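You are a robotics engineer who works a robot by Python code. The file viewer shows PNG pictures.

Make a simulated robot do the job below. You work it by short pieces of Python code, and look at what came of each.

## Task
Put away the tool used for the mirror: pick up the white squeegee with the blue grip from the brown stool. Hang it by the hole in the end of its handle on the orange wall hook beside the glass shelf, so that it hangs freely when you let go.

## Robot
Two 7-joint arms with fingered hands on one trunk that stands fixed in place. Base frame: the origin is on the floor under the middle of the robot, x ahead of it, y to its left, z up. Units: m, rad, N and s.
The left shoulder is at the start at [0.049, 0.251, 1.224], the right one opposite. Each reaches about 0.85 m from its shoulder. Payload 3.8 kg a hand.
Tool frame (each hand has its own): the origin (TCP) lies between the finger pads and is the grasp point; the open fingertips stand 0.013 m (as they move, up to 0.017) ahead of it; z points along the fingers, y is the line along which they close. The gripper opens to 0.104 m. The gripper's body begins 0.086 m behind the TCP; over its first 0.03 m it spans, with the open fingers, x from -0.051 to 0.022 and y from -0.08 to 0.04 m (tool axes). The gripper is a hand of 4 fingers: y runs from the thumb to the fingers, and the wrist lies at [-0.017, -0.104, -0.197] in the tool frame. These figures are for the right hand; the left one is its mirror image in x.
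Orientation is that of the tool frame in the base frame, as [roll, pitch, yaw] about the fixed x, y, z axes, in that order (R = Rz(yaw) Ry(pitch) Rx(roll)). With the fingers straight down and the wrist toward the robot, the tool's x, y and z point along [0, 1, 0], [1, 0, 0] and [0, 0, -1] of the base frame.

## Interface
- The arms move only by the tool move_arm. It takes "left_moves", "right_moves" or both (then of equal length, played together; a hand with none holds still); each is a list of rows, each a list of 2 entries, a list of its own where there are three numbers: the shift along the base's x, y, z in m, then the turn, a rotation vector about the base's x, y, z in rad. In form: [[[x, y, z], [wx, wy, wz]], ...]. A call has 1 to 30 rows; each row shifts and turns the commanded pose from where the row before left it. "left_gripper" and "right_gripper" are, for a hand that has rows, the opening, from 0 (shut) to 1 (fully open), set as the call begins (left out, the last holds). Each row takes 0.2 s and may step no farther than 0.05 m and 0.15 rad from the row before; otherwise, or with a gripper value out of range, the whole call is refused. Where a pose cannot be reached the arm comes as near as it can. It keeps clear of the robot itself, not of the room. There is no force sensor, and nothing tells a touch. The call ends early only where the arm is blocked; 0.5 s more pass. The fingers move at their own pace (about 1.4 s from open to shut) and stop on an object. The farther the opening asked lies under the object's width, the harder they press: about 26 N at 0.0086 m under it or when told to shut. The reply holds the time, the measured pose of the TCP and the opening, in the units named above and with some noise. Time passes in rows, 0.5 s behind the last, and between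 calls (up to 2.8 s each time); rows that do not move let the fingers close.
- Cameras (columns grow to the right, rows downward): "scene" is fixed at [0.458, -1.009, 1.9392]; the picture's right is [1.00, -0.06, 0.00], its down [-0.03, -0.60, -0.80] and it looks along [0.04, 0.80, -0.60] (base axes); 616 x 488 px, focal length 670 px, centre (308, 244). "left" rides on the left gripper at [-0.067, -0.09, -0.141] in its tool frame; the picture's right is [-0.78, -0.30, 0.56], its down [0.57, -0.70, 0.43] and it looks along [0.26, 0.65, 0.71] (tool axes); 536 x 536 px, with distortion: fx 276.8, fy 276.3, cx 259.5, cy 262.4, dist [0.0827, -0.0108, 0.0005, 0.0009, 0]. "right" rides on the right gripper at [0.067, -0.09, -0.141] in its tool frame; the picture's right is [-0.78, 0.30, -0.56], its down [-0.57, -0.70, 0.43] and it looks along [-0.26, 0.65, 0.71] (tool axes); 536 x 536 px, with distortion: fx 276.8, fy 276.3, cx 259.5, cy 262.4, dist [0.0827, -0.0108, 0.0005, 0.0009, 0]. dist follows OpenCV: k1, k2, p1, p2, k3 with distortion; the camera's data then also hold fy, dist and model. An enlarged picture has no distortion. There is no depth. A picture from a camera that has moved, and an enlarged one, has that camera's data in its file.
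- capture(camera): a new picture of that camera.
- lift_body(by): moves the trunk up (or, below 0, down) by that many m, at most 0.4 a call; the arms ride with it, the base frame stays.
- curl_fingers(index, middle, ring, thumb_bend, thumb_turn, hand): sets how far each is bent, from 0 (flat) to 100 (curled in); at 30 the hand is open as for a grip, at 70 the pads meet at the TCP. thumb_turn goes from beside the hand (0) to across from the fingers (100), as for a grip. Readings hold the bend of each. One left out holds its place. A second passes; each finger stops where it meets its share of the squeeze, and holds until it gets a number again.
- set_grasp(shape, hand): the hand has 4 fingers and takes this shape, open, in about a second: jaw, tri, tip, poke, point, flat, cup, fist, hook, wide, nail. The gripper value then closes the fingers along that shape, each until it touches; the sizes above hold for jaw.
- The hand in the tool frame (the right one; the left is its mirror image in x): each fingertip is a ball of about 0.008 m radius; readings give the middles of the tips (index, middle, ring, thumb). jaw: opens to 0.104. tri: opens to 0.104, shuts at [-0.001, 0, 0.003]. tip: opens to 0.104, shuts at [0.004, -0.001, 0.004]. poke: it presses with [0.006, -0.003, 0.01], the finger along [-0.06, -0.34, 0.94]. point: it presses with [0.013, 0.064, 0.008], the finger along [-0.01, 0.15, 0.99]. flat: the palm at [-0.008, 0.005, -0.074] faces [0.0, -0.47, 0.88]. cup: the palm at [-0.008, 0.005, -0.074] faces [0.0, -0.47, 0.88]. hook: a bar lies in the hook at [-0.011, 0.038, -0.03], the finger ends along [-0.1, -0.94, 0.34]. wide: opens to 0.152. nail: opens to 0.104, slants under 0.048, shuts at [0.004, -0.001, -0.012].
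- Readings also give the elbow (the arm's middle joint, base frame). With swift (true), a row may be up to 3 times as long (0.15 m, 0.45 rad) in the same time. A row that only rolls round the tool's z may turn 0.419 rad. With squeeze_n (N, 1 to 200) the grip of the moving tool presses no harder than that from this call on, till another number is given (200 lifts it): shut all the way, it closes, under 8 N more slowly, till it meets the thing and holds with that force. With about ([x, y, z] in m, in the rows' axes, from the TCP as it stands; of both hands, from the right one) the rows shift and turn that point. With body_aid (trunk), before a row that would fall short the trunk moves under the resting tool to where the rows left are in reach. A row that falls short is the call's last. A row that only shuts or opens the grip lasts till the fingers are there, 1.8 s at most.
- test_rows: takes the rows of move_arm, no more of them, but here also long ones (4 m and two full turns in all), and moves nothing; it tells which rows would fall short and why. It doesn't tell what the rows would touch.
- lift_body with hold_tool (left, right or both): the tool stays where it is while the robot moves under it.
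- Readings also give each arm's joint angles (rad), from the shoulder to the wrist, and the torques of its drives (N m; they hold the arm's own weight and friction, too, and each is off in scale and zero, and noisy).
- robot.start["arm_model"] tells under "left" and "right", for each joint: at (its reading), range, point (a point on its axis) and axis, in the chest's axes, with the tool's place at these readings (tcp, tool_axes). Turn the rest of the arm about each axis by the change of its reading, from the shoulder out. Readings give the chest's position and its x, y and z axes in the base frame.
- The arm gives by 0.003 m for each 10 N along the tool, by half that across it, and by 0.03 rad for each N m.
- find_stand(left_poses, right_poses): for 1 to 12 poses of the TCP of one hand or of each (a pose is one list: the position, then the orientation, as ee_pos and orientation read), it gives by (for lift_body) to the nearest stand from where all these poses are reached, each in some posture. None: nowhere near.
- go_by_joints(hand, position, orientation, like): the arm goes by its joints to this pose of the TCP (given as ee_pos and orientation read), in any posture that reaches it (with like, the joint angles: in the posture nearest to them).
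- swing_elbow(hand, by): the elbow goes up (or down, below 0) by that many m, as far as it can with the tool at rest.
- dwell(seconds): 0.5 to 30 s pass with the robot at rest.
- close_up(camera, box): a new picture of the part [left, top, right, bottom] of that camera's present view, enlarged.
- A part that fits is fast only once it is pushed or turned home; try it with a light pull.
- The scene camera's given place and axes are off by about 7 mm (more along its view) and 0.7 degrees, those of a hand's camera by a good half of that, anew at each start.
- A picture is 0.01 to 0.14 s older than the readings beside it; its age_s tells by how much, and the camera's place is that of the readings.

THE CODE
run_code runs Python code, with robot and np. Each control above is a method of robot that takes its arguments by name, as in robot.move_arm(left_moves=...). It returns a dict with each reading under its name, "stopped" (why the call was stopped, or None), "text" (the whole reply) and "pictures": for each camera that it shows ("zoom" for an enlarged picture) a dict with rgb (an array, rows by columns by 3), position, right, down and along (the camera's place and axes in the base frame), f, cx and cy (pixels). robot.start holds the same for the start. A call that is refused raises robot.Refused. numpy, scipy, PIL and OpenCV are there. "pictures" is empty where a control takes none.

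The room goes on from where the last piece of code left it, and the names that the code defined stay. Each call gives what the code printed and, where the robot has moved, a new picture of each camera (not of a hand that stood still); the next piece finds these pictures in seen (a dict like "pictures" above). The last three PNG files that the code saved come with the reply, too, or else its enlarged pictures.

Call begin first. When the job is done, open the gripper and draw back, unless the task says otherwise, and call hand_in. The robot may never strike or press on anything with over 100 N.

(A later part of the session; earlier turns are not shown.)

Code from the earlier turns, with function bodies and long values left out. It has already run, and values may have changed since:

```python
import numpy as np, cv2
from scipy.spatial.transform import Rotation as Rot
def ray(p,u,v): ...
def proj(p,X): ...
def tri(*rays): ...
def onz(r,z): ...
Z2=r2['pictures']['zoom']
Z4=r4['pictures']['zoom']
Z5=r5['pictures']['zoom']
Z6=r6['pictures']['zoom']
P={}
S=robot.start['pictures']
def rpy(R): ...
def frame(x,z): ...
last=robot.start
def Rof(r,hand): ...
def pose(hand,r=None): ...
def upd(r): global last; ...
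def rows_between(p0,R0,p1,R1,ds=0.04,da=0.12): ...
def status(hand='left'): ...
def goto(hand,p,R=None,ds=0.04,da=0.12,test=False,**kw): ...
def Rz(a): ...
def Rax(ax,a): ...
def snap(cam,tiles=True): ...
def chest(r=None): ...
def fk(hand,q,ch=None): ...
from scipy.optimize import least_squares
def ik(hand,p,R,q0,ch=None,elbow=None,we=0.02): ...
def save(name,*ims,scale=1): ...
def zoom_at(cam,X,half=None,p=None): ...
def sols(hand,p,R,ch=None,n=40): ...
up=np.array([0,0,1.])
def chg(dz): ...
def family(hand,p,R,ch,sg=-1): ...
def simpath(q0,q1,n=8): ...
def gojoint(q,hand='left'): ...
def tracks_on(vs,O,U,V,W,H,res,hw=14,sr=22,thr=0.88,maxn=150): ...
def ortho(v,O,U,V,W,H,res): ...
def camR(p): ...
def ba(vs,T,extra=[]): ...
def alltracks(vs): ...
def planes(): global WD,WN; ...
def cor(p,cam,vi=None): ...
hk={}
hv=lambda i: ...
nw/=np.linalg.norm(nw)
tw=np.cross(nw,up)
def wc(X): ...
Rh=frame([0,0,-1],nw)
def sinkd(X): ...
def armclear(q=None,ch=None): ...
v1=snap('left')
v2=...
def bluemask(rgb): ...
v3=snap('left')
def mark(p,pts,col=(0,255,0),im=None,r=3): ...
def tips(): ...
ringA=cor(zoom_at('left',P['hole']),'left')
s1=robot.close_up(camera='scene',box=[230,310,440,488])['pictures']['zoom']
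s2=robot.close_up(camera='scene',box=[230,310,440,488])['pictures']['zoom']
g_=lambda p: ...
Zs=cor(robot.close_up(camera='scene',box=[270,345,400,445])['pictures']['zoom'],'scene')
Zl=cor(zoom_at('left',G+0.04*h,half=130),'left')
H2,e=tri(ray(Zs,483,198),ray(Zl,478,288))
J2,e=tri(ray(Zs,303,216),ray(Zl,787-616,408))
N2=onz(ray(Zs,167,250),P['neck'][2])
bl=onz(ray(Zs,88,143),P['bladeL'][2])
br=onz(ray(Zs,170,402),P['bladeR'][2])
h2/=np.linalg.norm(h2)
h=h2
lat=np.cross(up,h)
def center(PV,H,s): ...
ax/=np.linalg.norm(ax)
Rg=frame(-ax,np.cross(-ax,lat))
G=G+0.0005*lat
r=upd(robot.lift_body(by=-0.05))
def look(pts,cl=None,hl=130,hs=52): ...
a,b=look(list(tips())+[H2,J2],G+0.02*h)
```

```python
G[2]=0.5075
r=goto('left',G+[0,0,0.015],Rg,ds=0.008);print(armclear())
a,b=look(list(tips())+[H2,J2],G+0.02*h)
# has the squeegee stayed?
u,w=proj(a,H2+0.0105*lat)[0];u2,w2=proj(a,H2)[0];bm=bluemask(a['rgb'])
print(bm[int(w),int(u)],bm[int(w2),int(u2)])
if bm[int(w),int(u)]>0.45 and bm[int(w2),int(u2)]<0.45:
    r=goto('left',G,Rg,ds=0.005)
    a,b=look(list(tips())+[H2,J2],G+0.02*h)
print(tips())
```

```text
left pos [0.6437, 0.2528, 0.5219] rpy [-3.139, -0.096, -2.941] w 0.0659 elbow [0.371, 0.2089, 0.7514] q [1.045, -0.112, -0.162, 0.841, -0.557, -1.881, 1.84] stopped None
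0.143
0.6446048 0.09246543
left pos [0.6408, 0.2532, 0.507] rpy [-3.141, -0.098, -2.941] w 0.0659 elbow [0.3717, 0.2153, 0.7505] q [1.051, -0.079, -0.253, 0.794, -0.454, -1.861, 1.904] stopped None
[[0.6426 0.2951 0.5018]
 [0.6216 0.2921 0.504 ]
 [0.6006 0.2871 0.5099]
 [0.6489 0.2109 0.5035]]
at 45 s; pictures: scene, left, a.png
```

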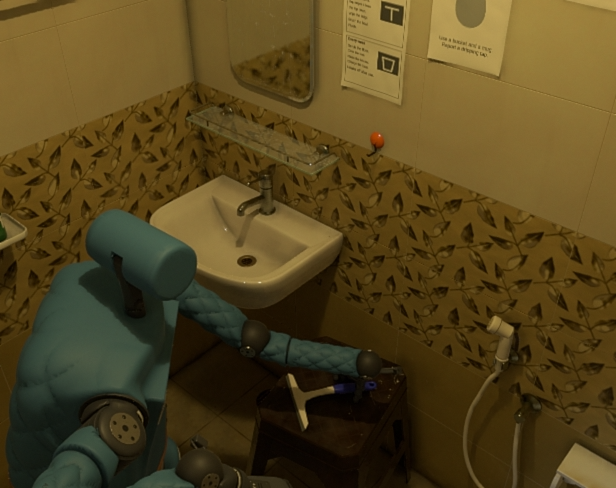

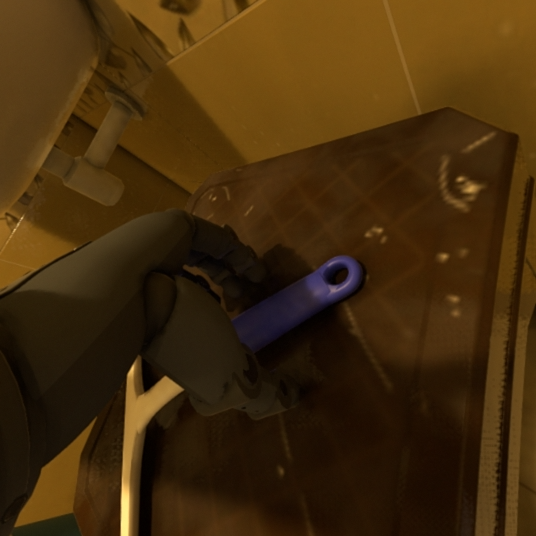

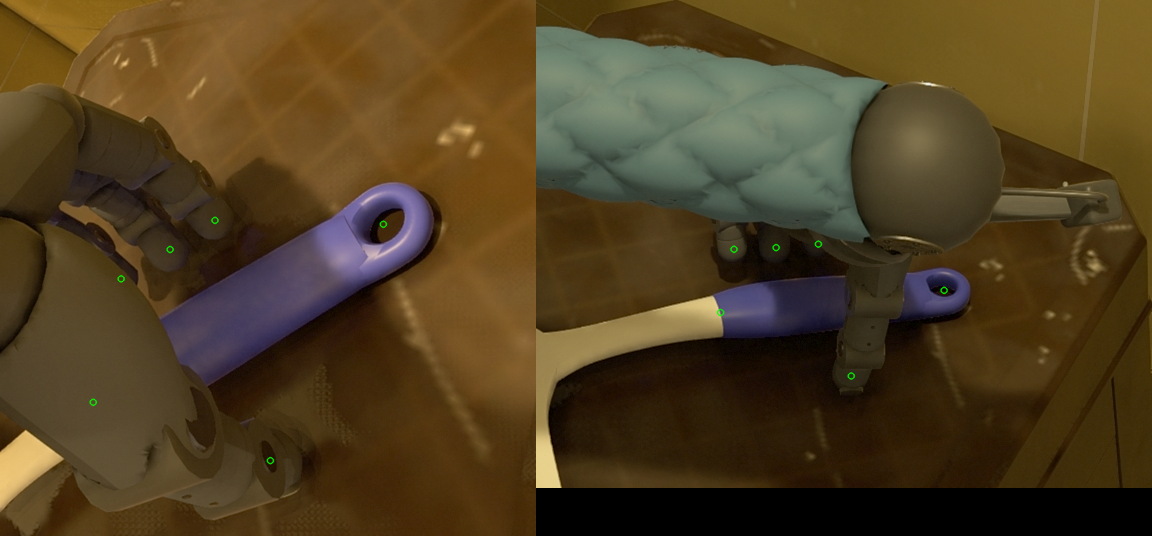

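```python
Z0=[[0,0,0],[0,0,0]]
r=upd(robot.move_arm(left_moves=[Z0]*8,left_gripper=0.0,squeeze_n=20));status();print(r['left_fingertips'],r['left_bend'])
a,b=look(list(tips())+[H2,J2],G+0.02*h)
```

```text
left pos [0.6411, 0.2531, 0.5069] rpy [3.14, -0.099, -2.943] w 0.0192 elbow [0.3716, 0.2172, 0.7529] q [1.054, -0.08, -0.253, 0.785, -0.454, -1.859, 1.902] stopped None
[[-0.0078, 0.0153, 0.0039], [0.0115, 0.0156, 0.0051], [0.031, 0.0171, -0.0006], [-0.0009, -0.0212, 0.0031]] [65.0, 64.0, 64.0, 60.0, 100.0]
at 49 s; pictures: scene, left, a.png
```

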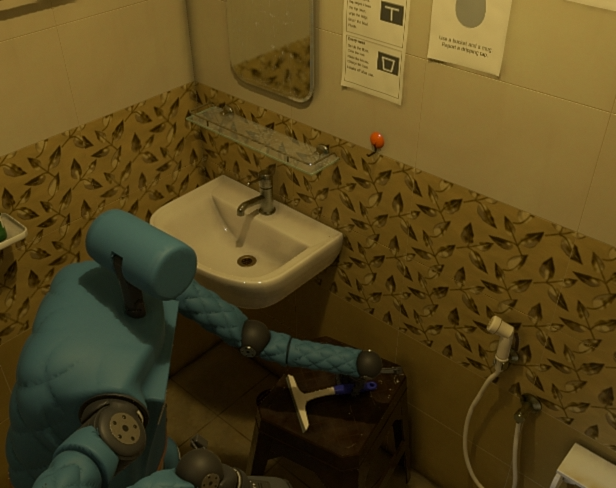

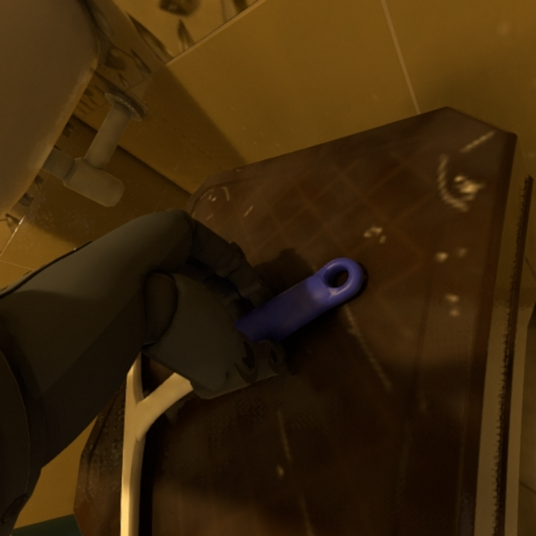

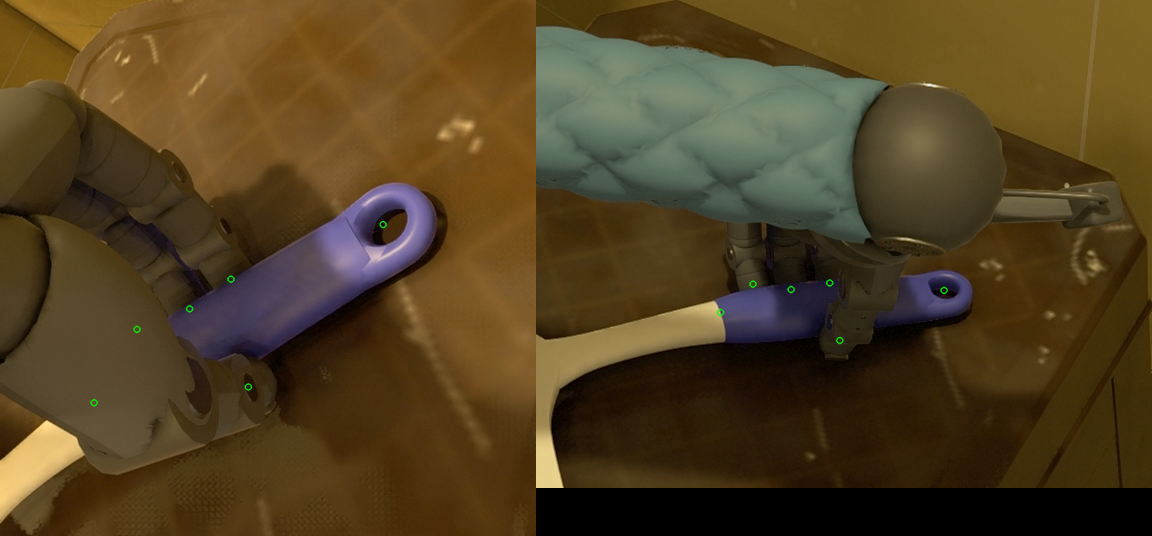

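```python
pg,Rg_=pose('left')
SQ={'hole':H2,'joint':J2,'neck':N2,'bl':bl,'br':br}
SQT={k:Rg_.T@(v-pg) for k,v in SQ.items()};print(SQT)
def sqw(p=None,R=None):
    if p is None:p,R=pose('left')
    return {k:p+R@v for k,v in SQT.items()}
box=[290,225,380,315]
ring0=robot.close_up(camera='left',box=box)['pictures']['zoom']
r=upd(robot.move_arm(left_moves=[[[0,0,0.006],[0,0,0]]]*6));status();print(r['left_fingertips'])
ring1=robot.close_up(camera='left',box=box)['pictures']['zoom']
a,b=look(list(sqw().values()),sqw()['joint'],hl=200,hs=75)
save('b.png',g_(ring0),g_(ring1))
```

```text
{'hole': array([-0.0606, -0.0006,  0.0019]), 'joint': array([ 0.0528, -0.0001, -0.0036]), 'neck': array([ 0.1346, -0.0008,  0.0089]), 'bl': array([0.1572, 0.0998, 0.02  ]), 'br': array([ 0.157 , -0.0984,  0.0215])}
left pos [0.6407, 0.2545, 0.5444] rpy [3.14, -0.098, -2.94] w 0.0192 elbow [0.3762, 0.2372, 0.7518] q [1.059, 0.0, -0.4, 0.944, -0.298, -2.007, 1.911] stopped None
[[-0.0078, 0.0153, 0.0039], [0.0115, 0.0156, 0.0051], [0.0308, 0.0161, 0.0], [-0.0009, -0.0212, 0.0031]]
at 50 s; pictures: scene, left, a.png, b.png
```

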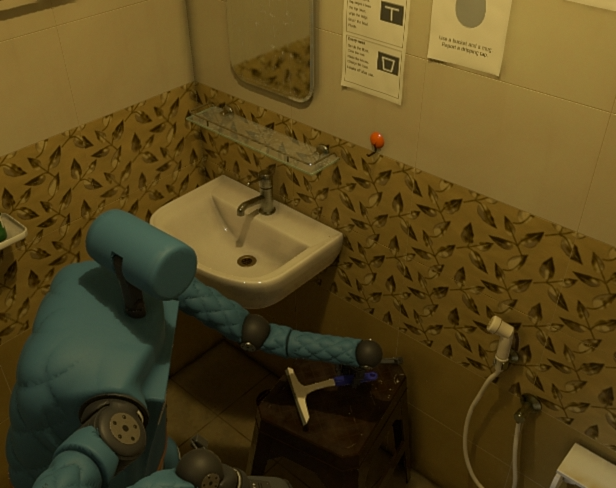

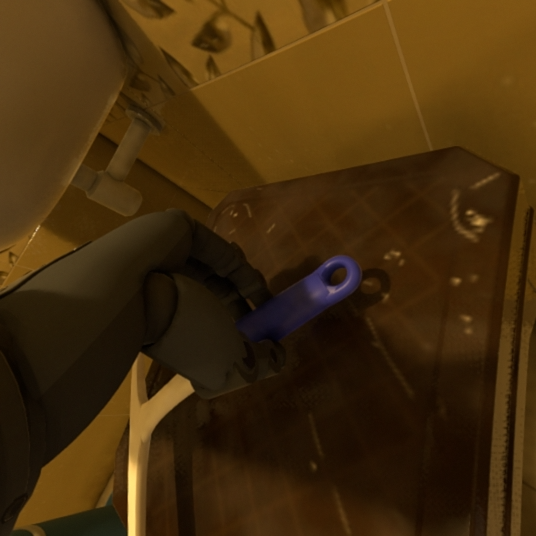

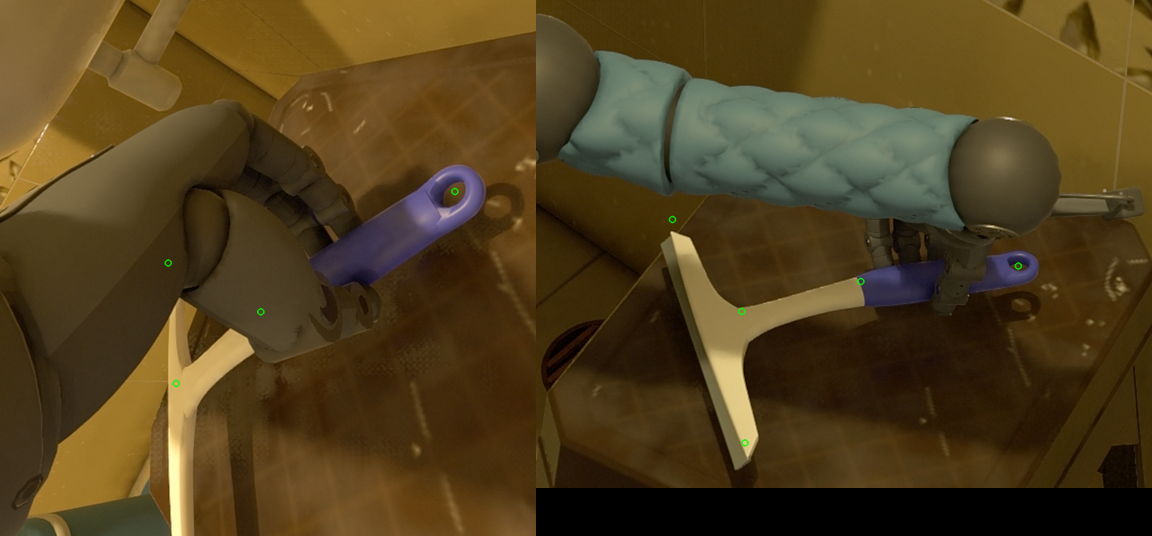

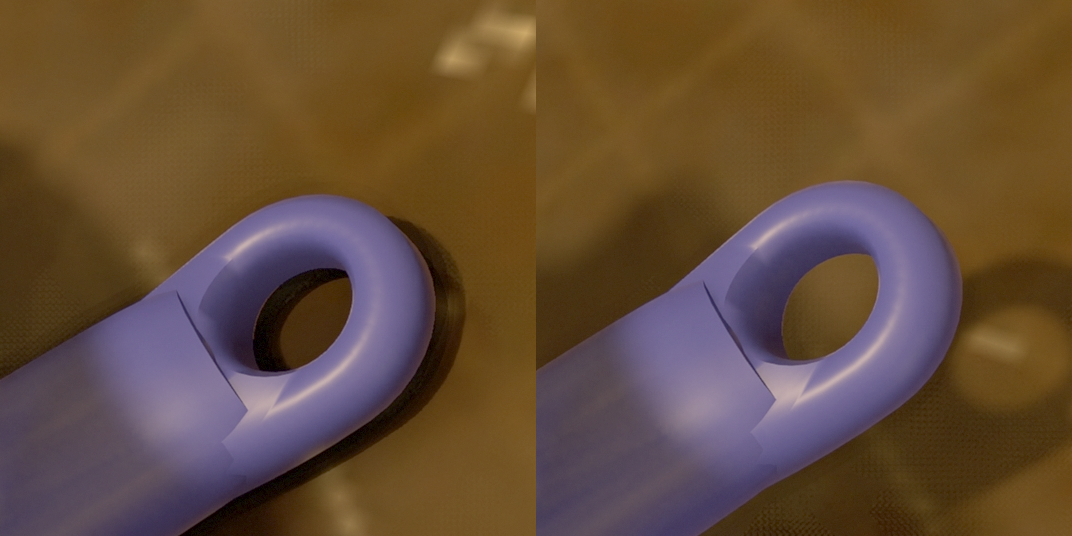

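```python
def sqclear(p=None,R=None):
    s=sqw(p,R);pts=list(s.values())+[(s['bl']+s['br'])/2]
    return dict(sink=round(min(sinkd(x) for x in pts),3),wall=round(min(WD-x@WN for x in pts),3),low=round(min(x[2] for x in pts),3))
r=upd(robot.lift_body(by=0.06));status();print(sqclear(),armclear())
p,R=pose('left')
tgt=p+[-0.015,-0.06,0.0]
t=goto('left',tgt,R,ds=0.012,test=True)
if 'every row' in t['text']:
    goto('left',tgt,R,ds=0.012);print(sqclear(),armclear())
    r=upd(robot.lift_body(by=0.09));status();print(sqclear(),armclear(),r['chest position'],r['left_fingertips'])
ring2=robot.close_up(camera='left',box=box)['pictures']['zoom']
a,b=look(list(sqw().values()),sqw()['joint'],hl=200,hs=75)
save('b.png',g_(ring1),g_(ring2))
```

```text
left pos [0.6415, 0.2535, 0.6032] rpy [3.137, -0.101, -2.938] w 0.0191 elbow [0.3681, 0.2078, 0.844] q [1.1, -0.122, -0.148, 0.67, -0.548, -1.847, 1.857] stopped None
{'sink': np.float64(0.062), 'wall': np.float64(0.166), 'low': np.float64(0.595)} 0.153
every row is in reach
left fingertips at the last pose, as now bent (base frame): [[0.63, 0.21, 0.599], [0.611, 0.207, 0.601], [0.592, 0.203, 0.607], [0.629, 0.173, 0.601]]
left pos [0.6247, 0.1947, 0.6032] rpy [3.137, -0.098, -2.94] w 0.0191 elbow [0.3656, 0.1873, 0.8405] q [1.089, -0.157, -0.358, 0.691, -0.367, -1.932, 1.998] stopped None
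{'sink': np.float64(0.107), 'wall': np.float64(0.219), 'low': np.float64(0.595)} 0.17
left pos [0.6273, 0.1938, 0.6428] rpy [3.14, -0.101, -2.94] w 0.0191 elbow [0.3725, 0.1736, 0.9245] q [1.196, -0.202, -0.325, 0.393, -0.353, -1.794, 2.044] stopped None
{'sink': np.float64(0.107), 'wall': np.float64(0.218), 'low': np.float64(0.635)} 0.216 [0.0792, -0.0011, 1.0743] [[-0.0078, 0.0153, 0.0039], [0.0115, 0.0156, 0.0051], [0.0308, 0.0161, 0.0], [-0.0009, -0.0212, 0.0031]]
at 54 s; pictures: scene, right, left, a.png, b.png
```

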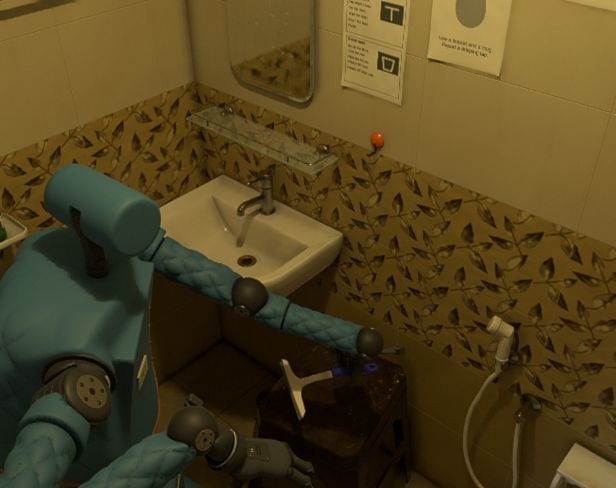

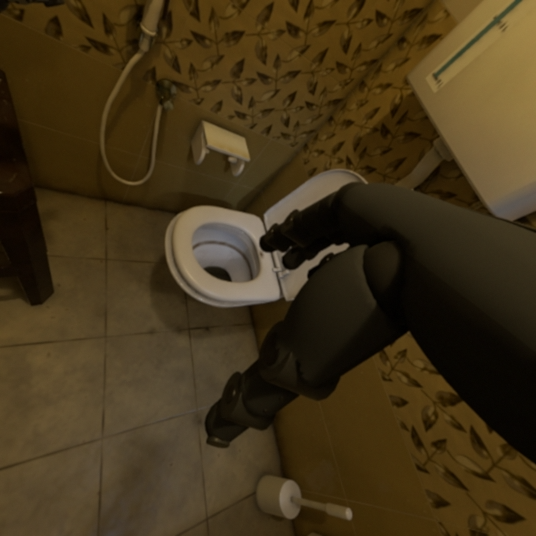

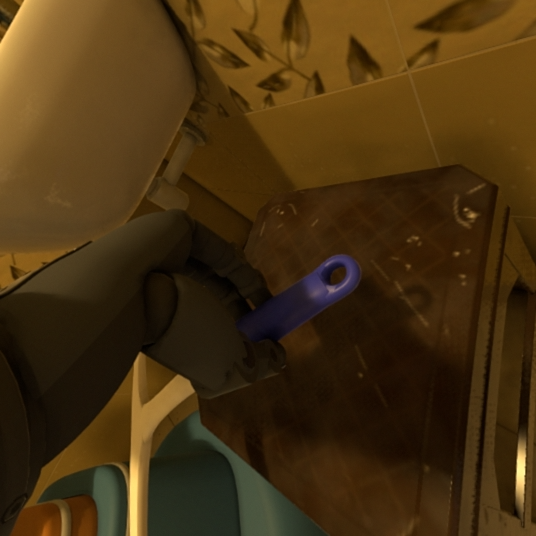

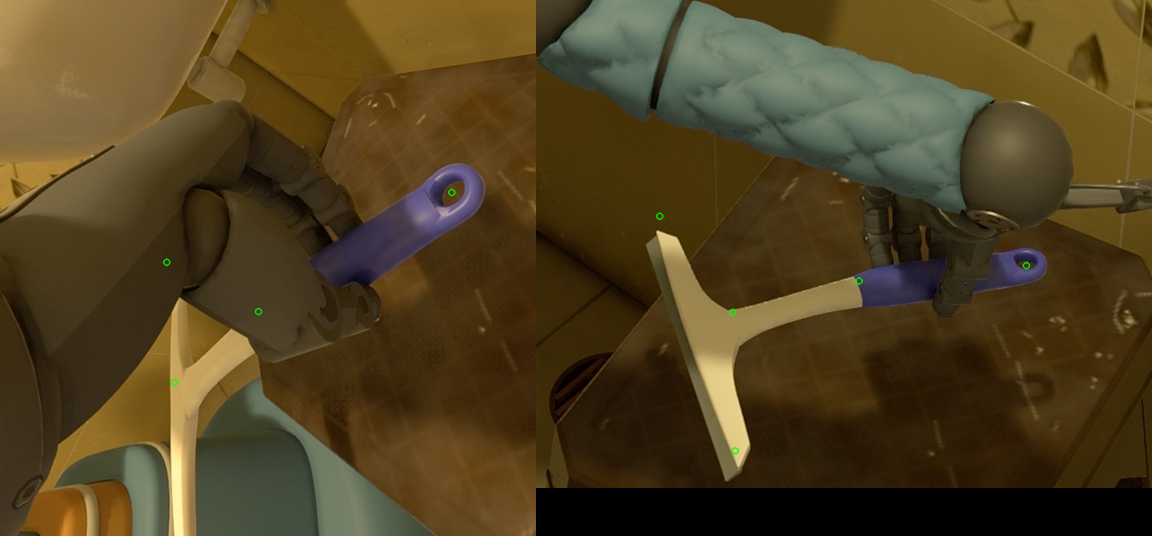

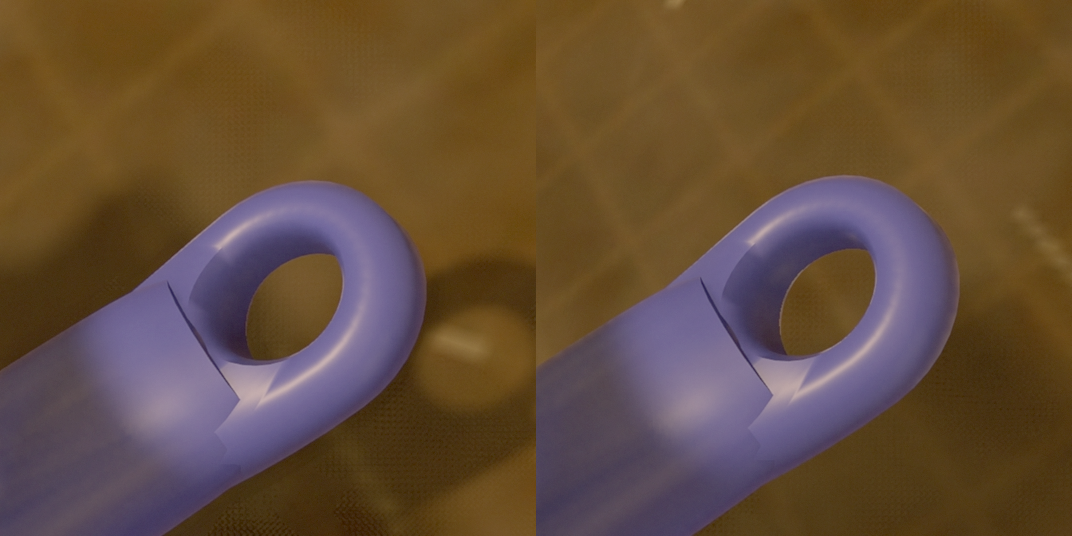

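```python
from scipy.spatial.transform import Slerp
def slerp(R0,R1,s): return Rot.from_rotvec(s*Rot.from_matrix(R1@R0.T).as_rotvec()).as_matrix()@R0
def simrows(wps):
    p0,R0=pose('left');q=np.array(last['left_joint angles']);rows=[]
    for p1,R1 in wps:
        p1=np.array(p1);rows+=rows_between(p0,R0,p1,R1,0.025,0.08)
        for s in (0.25,0.5,0.75,1):
            p=p0+(p1-p0)*s;R=slerp(R0,R1,s);q,e=ik('left',p,R,q)
            print(p.round(2),q.round(2),round(e,3),{k:float(v) for k,v in sqclear(p,R).items()},armclear(q))
        p0,R0=p1,R1
    return rows
Rt=Rax(tw,-15)@Rh
p0,R0=pose('left')
wps=[([0.655,0.22,0.76],slerp(R0,Rt,0.45)),([0.67,0.26,0.88],slerp(R0,Rt,0.85)),([0.66,0.33,1.03],Rt)]
rows=simrows(wps);print(len(rows))
print(robot.test_rows(left_moves=rows)['text'])
```

```text
[0.63 0.2  0.67] [ 1.08 -0.16 -0.37  0.7  -0.43 -1.92  2.1 ] 0.0 {'sink': 0.111, 'wall': 0.206, 'low': 0.638} 0.191
[0.64 0.21 0.7 ] [ 1.03 -0.14 -0.41  0.87 -0.5  -1.98  2.18] 0.0 {'sink': 0.115, 'wall': 0.196, 'low': 0.64} 0.183
[0.65 0.21 0.73] [ 0.99 -0.17 -0.37  0.97 -0.68 -1.99  2.22] 0.0 {'sink': 0.119, 'wall': 0.187, 'low': 0.644} 0.188
[0.66 0.22 0.76] [ 0.97 -0.19 -0.37  1.03 -0.81 -1.99  2.28] 0.0 {'sink': 0.122, 'wall': 0.18, 'low': 0.652} 0.191
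[0.66 0.23 0.79] [ 0.96 -0.19 -0.37  1.09 -0.92 -1.99  2.33] 0.0 {'sink': 0.119, 'wall': 0.174, 'low': 0.665} 0.192
[0.66 0.24 0.82] [ 0.96 -0.18 -0.38  1.13 -1.   -1.99  2.39] 0.0 {'sink': 0.117, 'wall': 0.169, 'low': 0.682} 0.19
[0.67 0.25 0.85] [ 0.98 -0.17 -0.4   1.14 -1.08 -1.99  2.47] 0.0 {'sink': 0.118, 'wall': 0.165, 'low': 0.701} 0.187
[0.67 0.26 0.88] [ 1.   -0.16 -0.42  1.14 -1.14 -1.99  2.55] 0.0 {'sink': 0.122, 'wall': 0.162, 'low': 0.725} 0.184
[0.67 0.28 0.92] [ 1.02 -0.13 -0.4   1.22 -1.2  -1.99  2.48] 0.0 {'sink': 0.112, 'wall': 0.154, 'low': 0.761} 0.178
[0.66 0.3  0.96] [ 1.04 -0.11 -0.38  1.29 -1.24 -1.99  2.42] 0.0 {'sink': 0.101, 'wall': 0.146, 'low': 0.798} 0.171
[0.66 0.31 0.99] [ 1.08 -0.07 -0.38  1.34 -1.26 -1.99  2.38] 0.0 {'sink': 0.098, 'wall': 0.138, 'low': 0.835} 0.165
[0.66 0.33 1.03] [ 1.13 -0.04 -0.37  1.37 -1.28 -1.98  2.34] 0.0 {'sink': 0.108, 'wall': 0.13, 'low': 0.873} 0.162
24
every row is in reach
left fingertips at the last pose, as now bent (base frame): [[0.652, 0.345, 1.038], [0.648, 0.342, 1.019], [0.642, 0.336, 1.001], [0.676, 0.317, 1.03]]
at 54 s; pictures: scene
```

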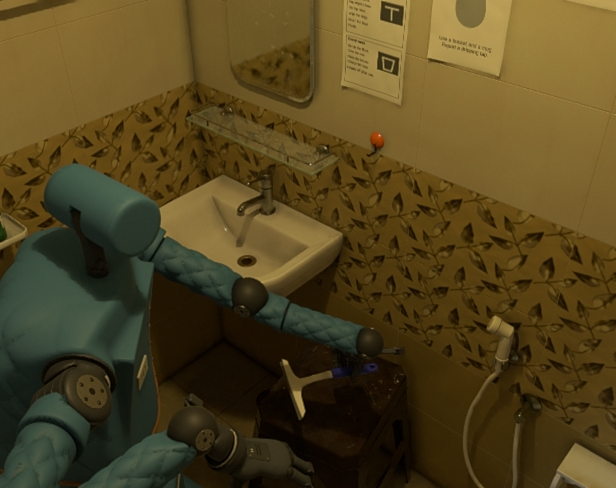

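```python
wps=[([0.655,0.22,0.76],Rz(-8)@slerp(R0,Rt,0.45)),([0.67,0.27,0.88],Rz(-10)@slerp(R0,Rt,0.85)),([0.665,0.35,1.04],Rz(-5)@Rt)]
rows=simrows(wps);t=robot.test_rows(left_moves=rows);print(len(rows),t['text'])
if 'every row' in t['text'] and len(rows)<=30:
    r=upd(robot.move_arm(left_moves=rows));status();print(sqclear(),armclear(),r['chest position'],r['left_fingertips'])
ring3=robot.close_up(camera='left',box=box)['pictures']['zoom']
a,b=look(list(sqw().values())+[hk['tip']],sqw()['hole'],hl=200,hs=95)
save('b.png',g_(ring2),g_(ring3))
```

```text
[0.63 0.2  0.67] [ 1.05 -0.15 -0.38  0.76 -0.43 -1.92  2.06] 0.0 {'sink': 0.107, 'wall': 0.207, 'low': 0.638} 0.185
[0.64 0.21 0.7 ] [ 0.99 -0.12 -0.43  0.96 -0.5  -1.97  2.11] 0.0 {'sink': 0.106, 'wall': 0.198, 'low': 0.641} 0.173
[0.65 0.21 0.73] [ 0.95 -0.1  -0.47  1.1  -0.59 -1.99  2.16] 0.0 {'sink': 0.105, 'wall': 0.19, 'low': 0.645} 0.166
[0.66 0.22 0.76] [ 0.92 -0.08 -0.5   1.19 -0.68 -1.99  2.21] 0.0 {'sink': 0.104, 'wall': 0.184, 'low': 0.652} 0.16
[0.66 0.23 0.79] [ 0.91 -0.06 -0.51  1.27 -0.76 -1.99  2.26] 0.0 {'sink': 0.101, 'wall': 0.175, 'low': 0.665} 0.154
[0.66 0.24 0.82] [ 0.91 -0.04 -0.53  1.33 -0.83 -1.99  2.32] 0.0 {'sink': 0.102, 'wall': 0.168, 'low': 0.682} 0.146
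[0.67 0.26 0.85] [ 0.92 -0.01 -0.55  1.37 -0.89 -1.98  2.39] 0.0 {'sink': 0.106, 'wall': 0.162, 'low': 0.702} 0.139
[0.67 0.27 0.88] [ 0.94  0.01 -0.57  1.39 -0.95 -1.97  2.47] 0.0 {'sink': 0.11, 'wall': 0.156, 'low': 0.725} 0.133
[0.67 0.29 0.92] [ 0.97  0.04 -0.54  1.43 -0.99 -1.99  2.42] 0.0 {'sink': 0.099, 'wall': 0.145, 'low': 0.764} 0.128
[0.67 0.31 0.96] [ 1.02  0.05 -0.49  1.46 -1.04 -1.99  2.37] 0.0 {'sink': 0.089, 'wall': 0.134, 'low': 0.803} 0.128
[0.67 0.33 1.  ] [ 1.07  0.07 -0.46  1.48 -1.08 -1.99  2.33] 0.0 {'sink': 0.091, 'wall': 0.123, 'low': 0.842} 0.129
[0.66 0.35 1.04] [ 1.14  0.09 -0.44  1.48 -1.1  -1.99  2.31] 0.0 {'sink': 0.107, 'wall': 0.113, 'low': 0.883} 0.134
25 every row is in reach
left fingertips at the last pose, as now bent (base frame): [[0.659, 0.366, 1.048], [0.654, 0.363, 1.029], [0.647, 0.358, 1.011], [0.68, 0.336, 1.04]]
left pos [0.6653, 0.3496, 1.0408] rpy [3.138, 1.308, -2.443] w 0.02 elbow [0.3729, 0.2756, 0.9084] q [1.15, 0.117, -0.48, 1.482, -1.072, -2.018, 2.313] stopped None
{'sink': np.float64(0.108), 'wall': np.float64(0.113), 'low': np.float64(0.883)} 0.135 [0.0786, -0.002, 1.0755] [[-0.0087, 0.0149, 0.0034], [0.0109, 0.0165, 0.0025], [0.0308, 0.0161, 0.0], [-0.0009, -0.0212, 0.0031]]
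at 60 s; pictures: scene, left, a.png, b.png
```

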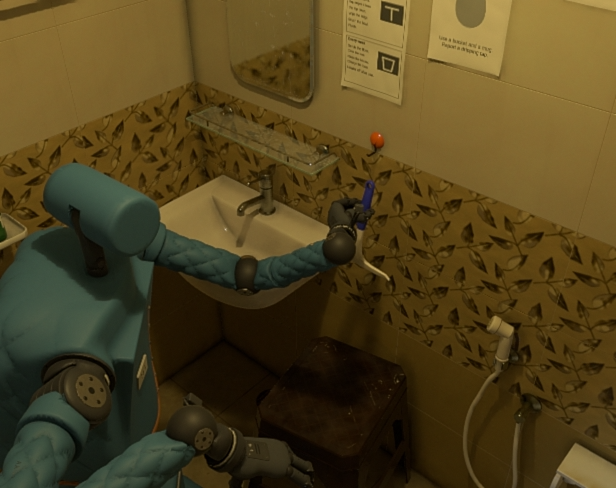

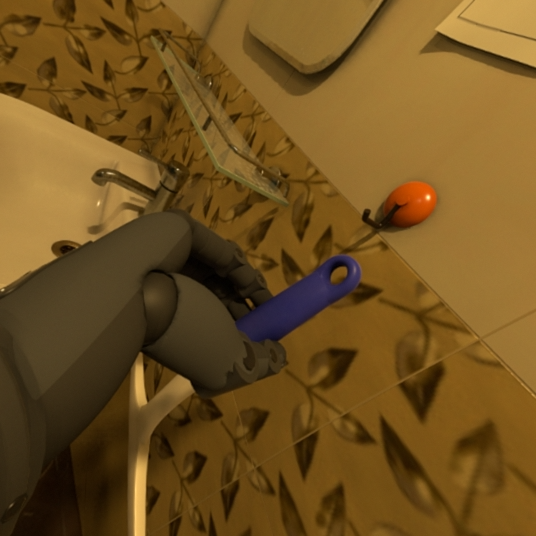

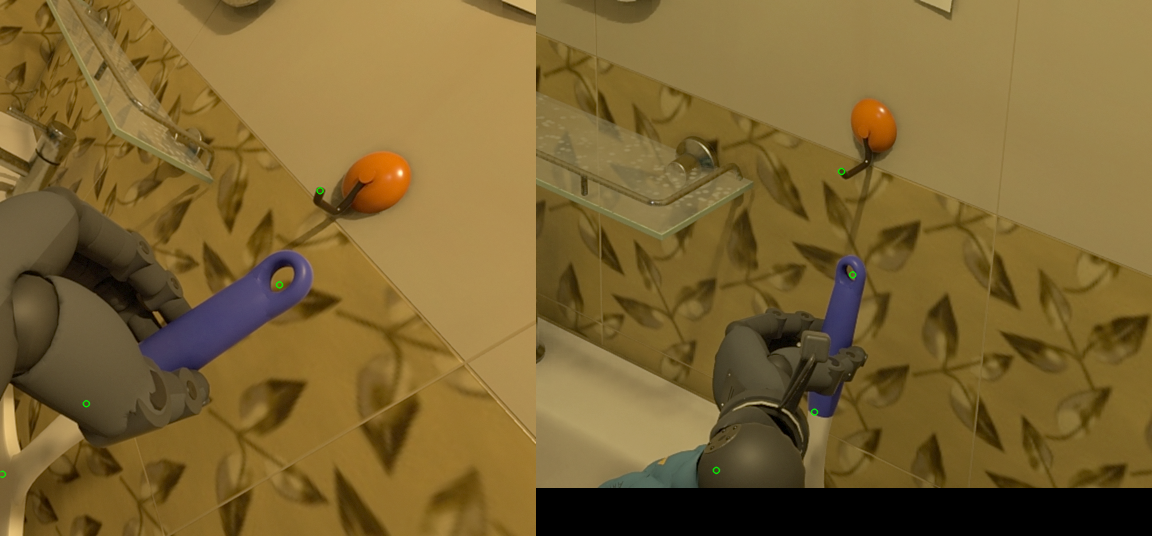

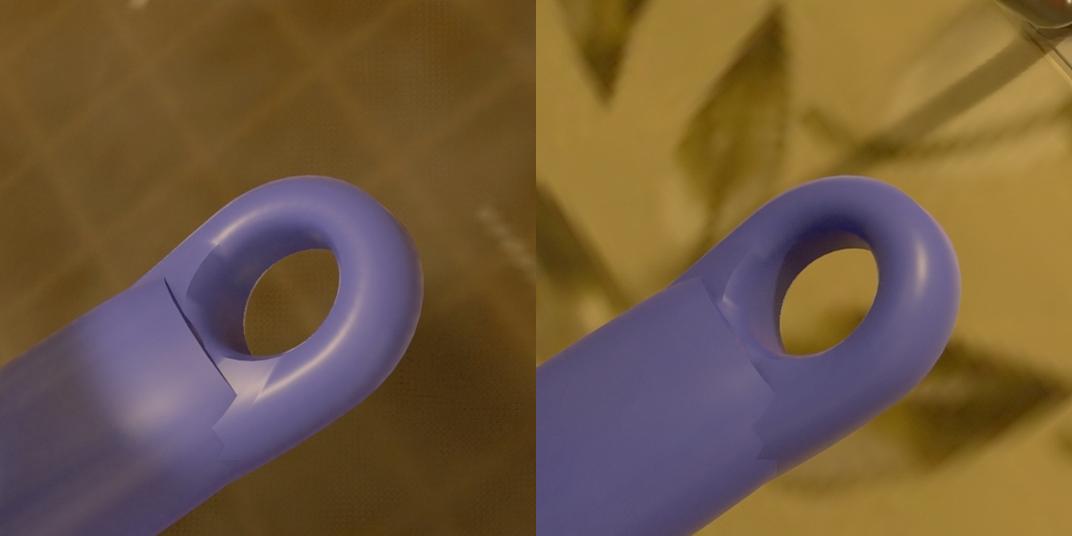

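```python
def ring_pts(p,C,hdir,nrm):
    # outline of ring: outer (far half) and inner
    bm=bluemask(p['rgb']);c=proj(p,C)[0];sc_=p['f']/np.linalg.norm(C-p['position'])
    hd=proj(p,C+0.005*hdir)[0]-c;a0=np.arctan2(hd[1],hd[0])
    # centre of visible hole
    m=(bm>0.42).astype(np.uint8);n,lab,st,cen=cv2.connectedComponentsWithStats(1-m,connectivity=4)
    ks=[k for k in range(1,n) if 0.00002<st[k,4]/sc_**2<0.0003]
    k=min(ks,key=lambda k:np.linalg.norm(cen[k]-c));c=cen[k]
    rgb=cv2.GaussianBlur(p['rgb'].astype(np.float32),(0,0),0.8);sig=rgb[...,2]-0.45*(rgb[...,0]+rgb[...,1])/2
    out=[]
    for da in np.radians(np.arange(-100,101,8)):
        rr=np.arange(0,0.02*sc_,0.25);uv=(c+rr[:,None]*[np.cos(a0+da),np.sin(a0+da)]).astype(np.float32)
        s=cv2.remap(bm,uv[:,:1].copy(),uv[:,1:].copy(),cv2.INTER_LINEAR)[:,0]>0.42
        i=np.where(s)[0]
        if len(i)>3 and not s[-1]:
            out.append(uv[i[0]])
            if abs(da)<np.radians(85):out.append(uv[i[-1]])
    return np.array(out),c
th=np.linspace(0,2*np.pi,240,endpoint=False)
def ring_res(p,uv,C,nrm,Rm,r,hh):
    nrm=nrm/np.linalg.norm(nrm);e1=np.cross(nrm,[0.3,0.2,0.9] if abs(nrm[2])<0.8 else [1,0,0]);e1/=np.linalg.norm(e1);e2=np.cross(nrm,e1)
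    circ=C+Rm*(np.cos(th)[:,None]*e1+np.sin(th)[:,None]*e2)
    pts=np.concatenate([circ+k*hh*nrm for k in (-1,0,1)])-p['position']
    d=((uv[:,:1]-p['cx'])/p['f'])*p['right']+((uv[:,1:]-p['cy'])/p['f'])*p['down']+p['along'];d/=np.linalg.norm(d,axis=1)[:,None]
    D=np.sqrt(np.maximum((pts**2).sum(1)[None]-(d@pts.T)**2,0)).min(1)
    return D-r
h1=np.array([0.9543,0.299,0]);H1=P['hole']-[0,0,0.003]
setA=[cor(v1['sq'],'left'),cor(v2['sq'],'left'),cor(v3['sq'],'left'),ringA,cor(Z2,'scene'),cor(Z4,'left',0),cor(Z5,'right',1)]
setB=[Zs,Zl,cor(ring0,'left')]
data=[(p,ring_pts(p,H1,h1,up)[0],H1,h1) for p in setA[:4]]+[(p,ring_pts(p,H2,h,up)[0],H2,h) for p in setB[1:]]
def f(x):
    o=[]
    for i,(p,uv,C,hd) in enumerate(data):
        d=x[4+3*i:7+3*i];o.append(ring_res(p,uv,C+d,up+x[3]*hd,*x[:3])/0.0001);o.append(d/0.001)
    return np.concatenate(o)
s=least_squares(f,[0.0105,0.004,0.001,0.1]+[0]*(3*len(data)),x_scale=[.001,.001,.001,.1]+[.001]*(3*len(data)),loss='soft_l1',diff_step=None)
print(s.x[:4],s.x[4:].reshape(-1,3),np.std(s.fun));RS=s.x[:3];tiltH=s.x[3]
print('inner d',2*(RS[0]-RS[1]),'outer d',2*(RS[0]+RS[1]),'thick',2*(RS[1]+abs(RS[2])))
def ring_fit(p,C0,hd,n0):
    uv,c=ring_pts(p,C0,hd,n0)
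    s=least_squares(lambda x:np.r_[ring_res(p,uv,C0+x[:3],n0+x[3:],*RS)/0.0001,x[3:]/0.1],np.zeros(6),x_scale=[.001]*3+[.1]*3,loss='soft_l1')
    n=n0+s.x[3:];return C0+s.x[:3],n/np.linalg.norm(n),np.std(s.fun),uv
p,R=pose('left');l3=cor(ring3,'left')
C,n,e,uv=ring_fit(l3,sqw()['hole'],-R[:,0],R[:,2]);print('tool',R.T@(C-p),R.T@n,e)
s3=cor(zoom_at('scene',C),'scene');uvs,cs=ring_pts(s3,C,-R[:,0],n);print('scene: seen',cs,'pred',proj(s3,C))
im=g_(l3).astype(np.uint8).copy()
for u,v in uv:cv2.circle(im,(int(u),int(v)),2,(255,255,0))
save('a.png',mark(l3,[C],im=im),mark(s3,[C,hk['tip']]))
```

```text
[ 0.0091  0.0034  0.0012 -0.0024] [[ 0.0025 -0.0002  0.0011]
 [ 0.002   0.0015  0.0011]
 [ 0.0017  0.0008 -0.0003]
 [ 0.0013  0.0016 -0.003 ]
 [ 0.0011  0.0003 -0.0001]
 [ 0.0024 -0.0017  0.0004]] 1.8919387658769213
inner d 0.011241001046001835 outer d 0.024961259790518532 thick 0.00918378269717904
tool [-0.0637  0.0031  0.0053] [-0.1355  0.1003  0.9857] 2.128674920450031
scene: seen [319.7246 308.0197] pred [[323.1612 300.1254]]
at 60 s; pictures: a.png
```

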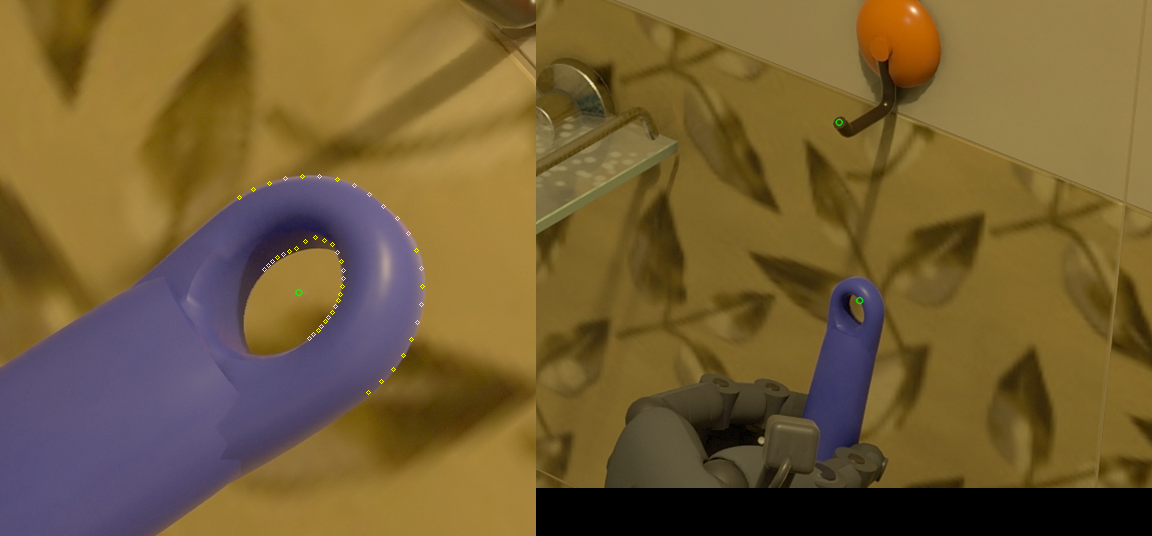

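```python
def ring_pts2(p,c,hd2,rin=(0.0025,0.0075),rout=(0.009,0.016),sc_=None,arange=(-180,180)):
    rgb=cv2.GaussianBlur(np.sqrt(p['rgb'].astype(np.float32)),(0,0),1.0);a0=np.arctan2(hd2[1],hd2[0]);I=[];O=[]
    for da in np.radians(np.arange(arange[0],arange[1],8)):
        for lst,(r0,r1) in ((I,rin),(O,rout)):
            if lst is O and abs(da)>np.radians(82):continue
            rr=np.arange(r0*sc_,r1*sc_,0.25);uv=(c+rr[:,None]*[np.cos(a0+da),np.sin(a0+da)]).astype(np.float32)
            s=cv2.remap(rgb,uv[:,:1].copy(),uv[:,1:].copy(),cv2.INTER_CUBIC)[:,0]
            g=np.linalg.norm(s[4:]-s[:-4],axis=1);lst.append(uv[np.argmax(g)+2])
    return np.array(I),np.array(O)
def getring(p,C,hd,c=None):
    if c is None:c=ring_pts(p,C,hd,up)[1]
    sc_=p['f']/np.linalg.norm(C-p['position']);hd2=proj(p,C+0.005*hd)[0]-proj(p,C)[0]
    I,O=ring_pts2(p,np.array(c),hd2,sc_=sc_)
    el=cv2.fitEllipse(I);return I,O,np.array(el[0]),el
l0=cor(ring0,'left')
res_={}
ims=[]
for nm,pp,C_,hd in [('r0',l0,H2,h),('r3',l3,C,-R[:,0]),('rA',ringA,H1,h1)]:
    I,O,c,el=getring(pp,C_,hd);res_[nm]=(I,O,c);im=g_(pp).astype(np.uint8).copy()
    for u,v in np.r_[I,O]:cv2.circle(im,(int(u),int(v)),2,(255,255,0))
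    ims.append(im);print(nm,el)
save('a.png',*ims)
print('tri with scene',tri(ray(l3,*res_['r3'][2]),ray(s3,*cs)))
X=tri(ray(l3,*res_['r3'][2]),ray(s3,*cs))[0];print('tool',R.T@(X-p),'range',np.linalg.norm(X-l3['position']))
X0=onz(ray(l0,*res_['r0'][2]),0.4985);print('ring0',X0,Rg_.T@(X0-pg),np.linalg.norm(X0-l0['position']))
# scale between the outer outlines
from scipy.spatial import cKDTree
def dense(O):
    t=np.linspace(0,len(O)-1,600);from scipy.interpolate import CubicSpline
    return CubicSpline(np.arange(len(O)),O)(t)
T0=cKDTree(dense(res_['r0'][1]));O3=res_['r3'][1][2:-2];c0=res_['r0'][2];c3=res_['r3'][2]
s=least_squares(lambda x:T0.query((O3-c3)/x[0]+c0+x[1:])[0],[1.01,0.1,0.1],diff_step=1e-3);print(s.x,s.fun.std())
```

```text
r0 ((301.77935791015625, 318.9146728515625), (77.2362060546875, 123.61878204345703), 41.786800384521484)
r3 ((291.77008056640625, 300.3175354003906), (77.74981689453125, 125.2081069946289), 41.14799499511719)
rA ((252.04698181152344, 314.1566467285156), (77.52472686767578, 100.25020599365234), 48.747196197509766)
tri with scene (array([0.6773, 0.3572, 1.1025]), [0.0001, 0.0001])
tool [-0.0633 -0.0018 -0.0024] range 0.1724370087089022
ring0 [0.7017 0.2628 0.4985] [-0.0619 -0.0025  0.0023] 0.17765935806320898
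[0.9993 0.0758 0.5618] 0.2242606213912294
at 60 s; pictures: a.png
```

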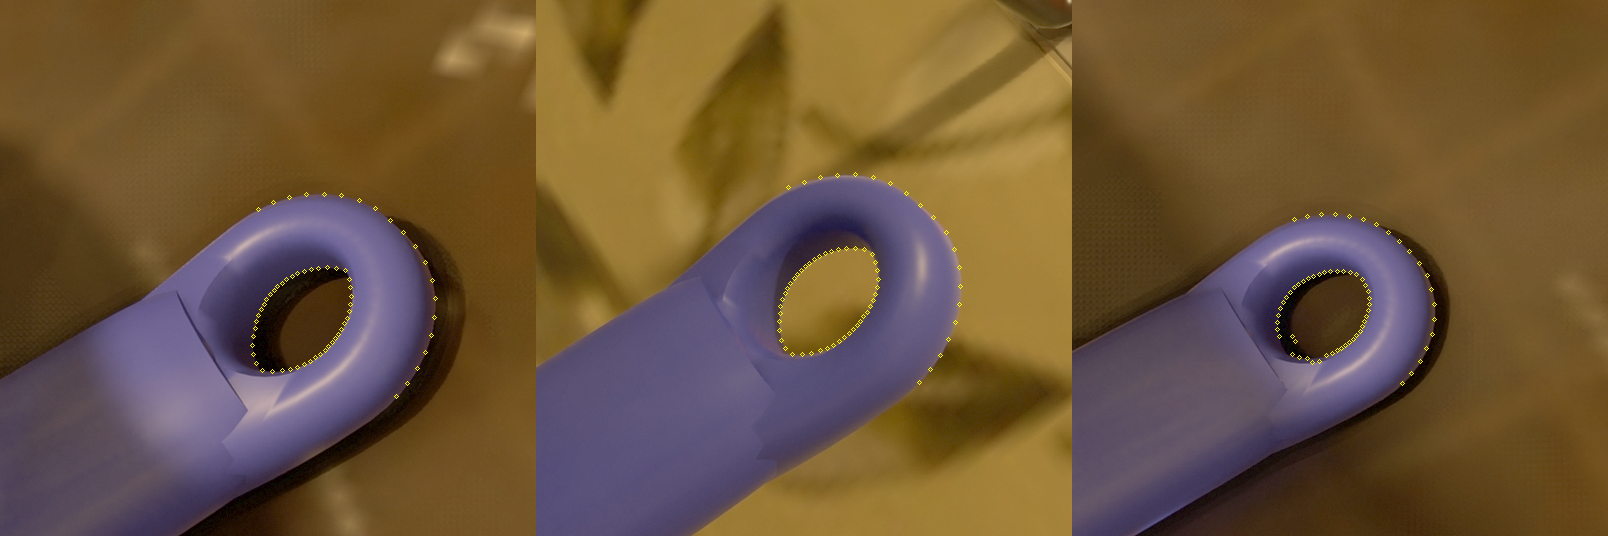

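```python
o,d=ray(l3,*res_['r3'][2]);HT=R.T@(o+0.175*d-p);print('hole in tool',HT)
lp=cor(seen['left'],'left');sp=cor(S['scene'],'scene')
for nm,a_,b_ in [('shelf front',(218,167),(312,173)),('shelf back',(287,203),(338,158))]:
    X,e=tri(ray(lp,*a_),ray(sp,*b_));print(nm,wc(X),e)
def W3(t,d,z): 
    X=t*tw+z*up;return X+nw*((WD-d-X@WN)/(nw@WN))
T0_=0.1577
wire=np.concatenate([np.linspace(hk['tip'],hk['bend2'],12),np.linspace(hk['bend2'],W3(T0_,0.006,1.1243),30)])
def clearance(C,n,Rm=0.0094,r=0.0034,hh=0.0012,rw=0.0024):
    v=wire-C;a=v@n;rad=np.linalg.norm(v-a[:,None]*n,axis=1)
    return (np.hypot(rad-Rm,np.maximum(np.abs(a)-hh,0))-r-rw).min()
for tilt in (0,10,20,30):
    n=Rax(tw,-tilt)@nw;row=[]
    for dd in (0.046,0.042,0.038,0.035,0.032,0.028,0.024):
        zs=np.arange(1.121,1.136,0.00025);cl=[clearance(W3(T0_,dd,z),n) for z in zs];i=np.argmax(cl);row.append((dd,round(zs[i],4),round(cl[i]*1000,1)))
    print(tilt,[tuple(map(float,x)) for x in row])
q=np.array(last['left_joint angles'])
for dz in (-0.15,-0.11,-0.08,-0.05):
    for tilt,dd in ((25,0.09),(25,0.04),(25,0.022),(8,0.022),(8,0.10)):
        R_=Rax(tw,-tilt)@Rh;qq,e=ik('left',W3(T0_,dd,1.127)-R_@HT,R_,np.array([1.1,0.05,-0.2,1.2,-1.2,-1.7,2.3]),chg(dz));print(dz,tilt,dd,qq.round(2),round(e,4))
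save('a.png',np.zeros((8,8,3)))
```

```text
hole in tool [-0.0631 -0.0006 -0.0002]
shelf front [0.0392 0.115  1.0636] [0.0014, 0.0014]
shelf back [0.0388 0.0057 1.0636] [0.0013, 0.0013]
0 [(0.046, 1.13, 4.8), (0.042, 1.1293, 2.4), (0.038, 1.1275, 0.7), (0.035, 1.1268, 0.5), (0.032, 1.1255, 1.6), (0.028, 1.1238, 3.5), (0.024, 1.1238, 3.5)]
10 [(0.046, 1.1318, 5.1), (0.042, 1.1303, 3.0), (0.038, 1.128, 1.4), (0.035, 1.1263, 1.2), (0.032, 1.1248, 2.3), (0.028, 1.1238, 3.2), (0.024, 1.1238, 3.1)]
20 [(0.046, 1.133, 5.3), (0.042, 1.1313, 3.5), (0.038, 1.1285, 2.2), (0.035, 1.126, 2.1), (0.032, 1.124, 2.8), (0.028, 1.1238, 2.5), (0.024, 1.1238, 2.4)]
30 [(0.046, 1.1345, 5.7), (0.042, 1.132, 3.7), (0.038, 1.129, 2.8), (0.035, 1.1258, 2.8), (0.032, 1.1245, 2.3), (0.028, 1.1238, 1.6), (0.024, 1.1238, 1.5)]
-0.15 25 0.09 [ 1.17  0.01 -0.16  1.56 -1.27 -1.95  1.97] 0.0
-0.15 25 0.04 [ 1.24  0.06 -0.11  1.38 -1.18 -1.86  2.07] 0.0
-0.15 25 0.022 [ 1.27  0.07 -0.1   1.31 -1.16 -1.83  2.1 ] 0.0
-0.15 8 0.022 [ 1.16  0.13 -0.17  1.31 -1.23 -1.66  2.39] 0.0
-0.15 8 0.1 [ 1.04  0.07 -0.23  1.59 -1.32 -1.8   2.25] 0.0
-0.11 25 0.09 [ 1.07  0.01 -0.16  1.52 -1.24 -1.92  2.08] 0.0
-0.11 25 0.04 [ 1.15  0.05 -0.11  1.33 -1.17 -1.83  2.17] 0.0
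-0.11 25 0.022 [ 1.19  0.07 -0.1   1.25 -1.15 -1.79  2.2 ] 0.0
-0.11 8 0.022 [ 1.09  0.12 -0.17  1.22 -1.23 -1.63  2.51] 0.0
-0.11 8 0.1 [ 0.95  0.07 -0.24  1.52 -1.31 -1.77  2.37] 0.0
-0.08 25 0.09 [ 1.    0.01 -0.15  1.47 -1.22 -1.89  2.17] 0.0
-0.08 25 0.04 [ 1.09  0.05 -0.11  1.28 -1.16 -1.79  2.25] 0.0
-0.08 25 0.022 [ 1.13  0.06 -0.09  1.2  -1.14 -1.76  2.28] 0.0
-0.08 8 0.022 [ 1.05  0.12 -0.18  1.14 -1.23 -1.61  2.6 ] 0.0
-0.08 8 0.1 [ 0.9   0.07 -0.24  1.46 -1.3  -1.76  2.46] 0.0
-0.05 25 0.09 [ 0.95  0.   -0.15  1.41 -1.21 -1.86  2.26] 0.0
-0.05 25 0.04 [ 1.04  0.04 -0.11  1.21 -1.15 -1.76  2.34] 0.0
-0.05 25 0.022 [ 1.09  0.06 -0.09  1.13 -1.13 -1.72  2.37] 0.0
-0.05 8 0.022 [ 1.02  0.11 -0.19  1.04 -1.23 -1.59  2.7 ] 0.0
-0.05 8 0.1 [ 0.85  0.06 -0.24  1.38 -1.29 -1.73  2.56] 0.0
at 60 s; pictures: a.png
```

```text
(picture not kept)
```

```python
r=upd(robot.lift_body(by=0.08,hold_tool='left'));status();print(r['chest position'],sqclear())
Rt=Rax(tw,-26)@Rh
def holepos():
    p,R=pose('left');return p+R@HT
def gohole(X,R,ds=0.01,da=0.05,test=False):
    return goto('left',X-R@HT,R,ds=ds,da=da,test=test)
t=gohole(W3(T0_,0.075,1.143),Rt,test=True)
if 'every row' in t['text']: gohole(W3(T0_,0.075,1.143),Rt)
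print(wc(holepos()),sqclear())
def look2():
    l=cor(robot.close_up(camera='left',box=box)['pictures']['zoom'],'left');s=cor(zoom_at('scene',hk['tip']),'scene')
    pts=[holepos(),hk['tip'],hk['stub']]
    save('a.png',mark(l,pts),mark(s,pts));return l,s
l,s=look2()
```

```text
left pos [0.6642, 0.349, 1.0395] rpy [3.132, 1.309, -2.45] w 0.02 elbow [0.3328, 0.2666, 0.9638] q [0.997, 0.086, -0.48, 1.306, -1.045, -1.918, 2.545] stopped None
[0.0508, -0.0016, 1.1518] {'sink': np.float64(0.107), 'wall': np.float64(0.114), 'low': np.float64(0.882)}
every row is in reach
left fingertips at the last pose, as now bent (base frame): [[0.631, 0.433, 1.094], [0.625, 0.428, 1.077], [0.617, 0.419, 1.06], [0.654, 0.405, 1.087]]
left pos [0.6366, 0.4185, 1.0874] rpy [-3.139, 1.118, -2.352] w 0.02 elbow [0.3465, 0.2984, 0.9883] q [1.087, 0.173, -0.339, 1.41, -0.977, -2.028, 2.246] stopped None
[0.1557 0.0743 1.1442] {'sink': np.float64(0.137), 'wall': np.float64(0.073), 'low': np.float64(0.937)}
at 64 s; pictures: scene, right, left, a.png
```

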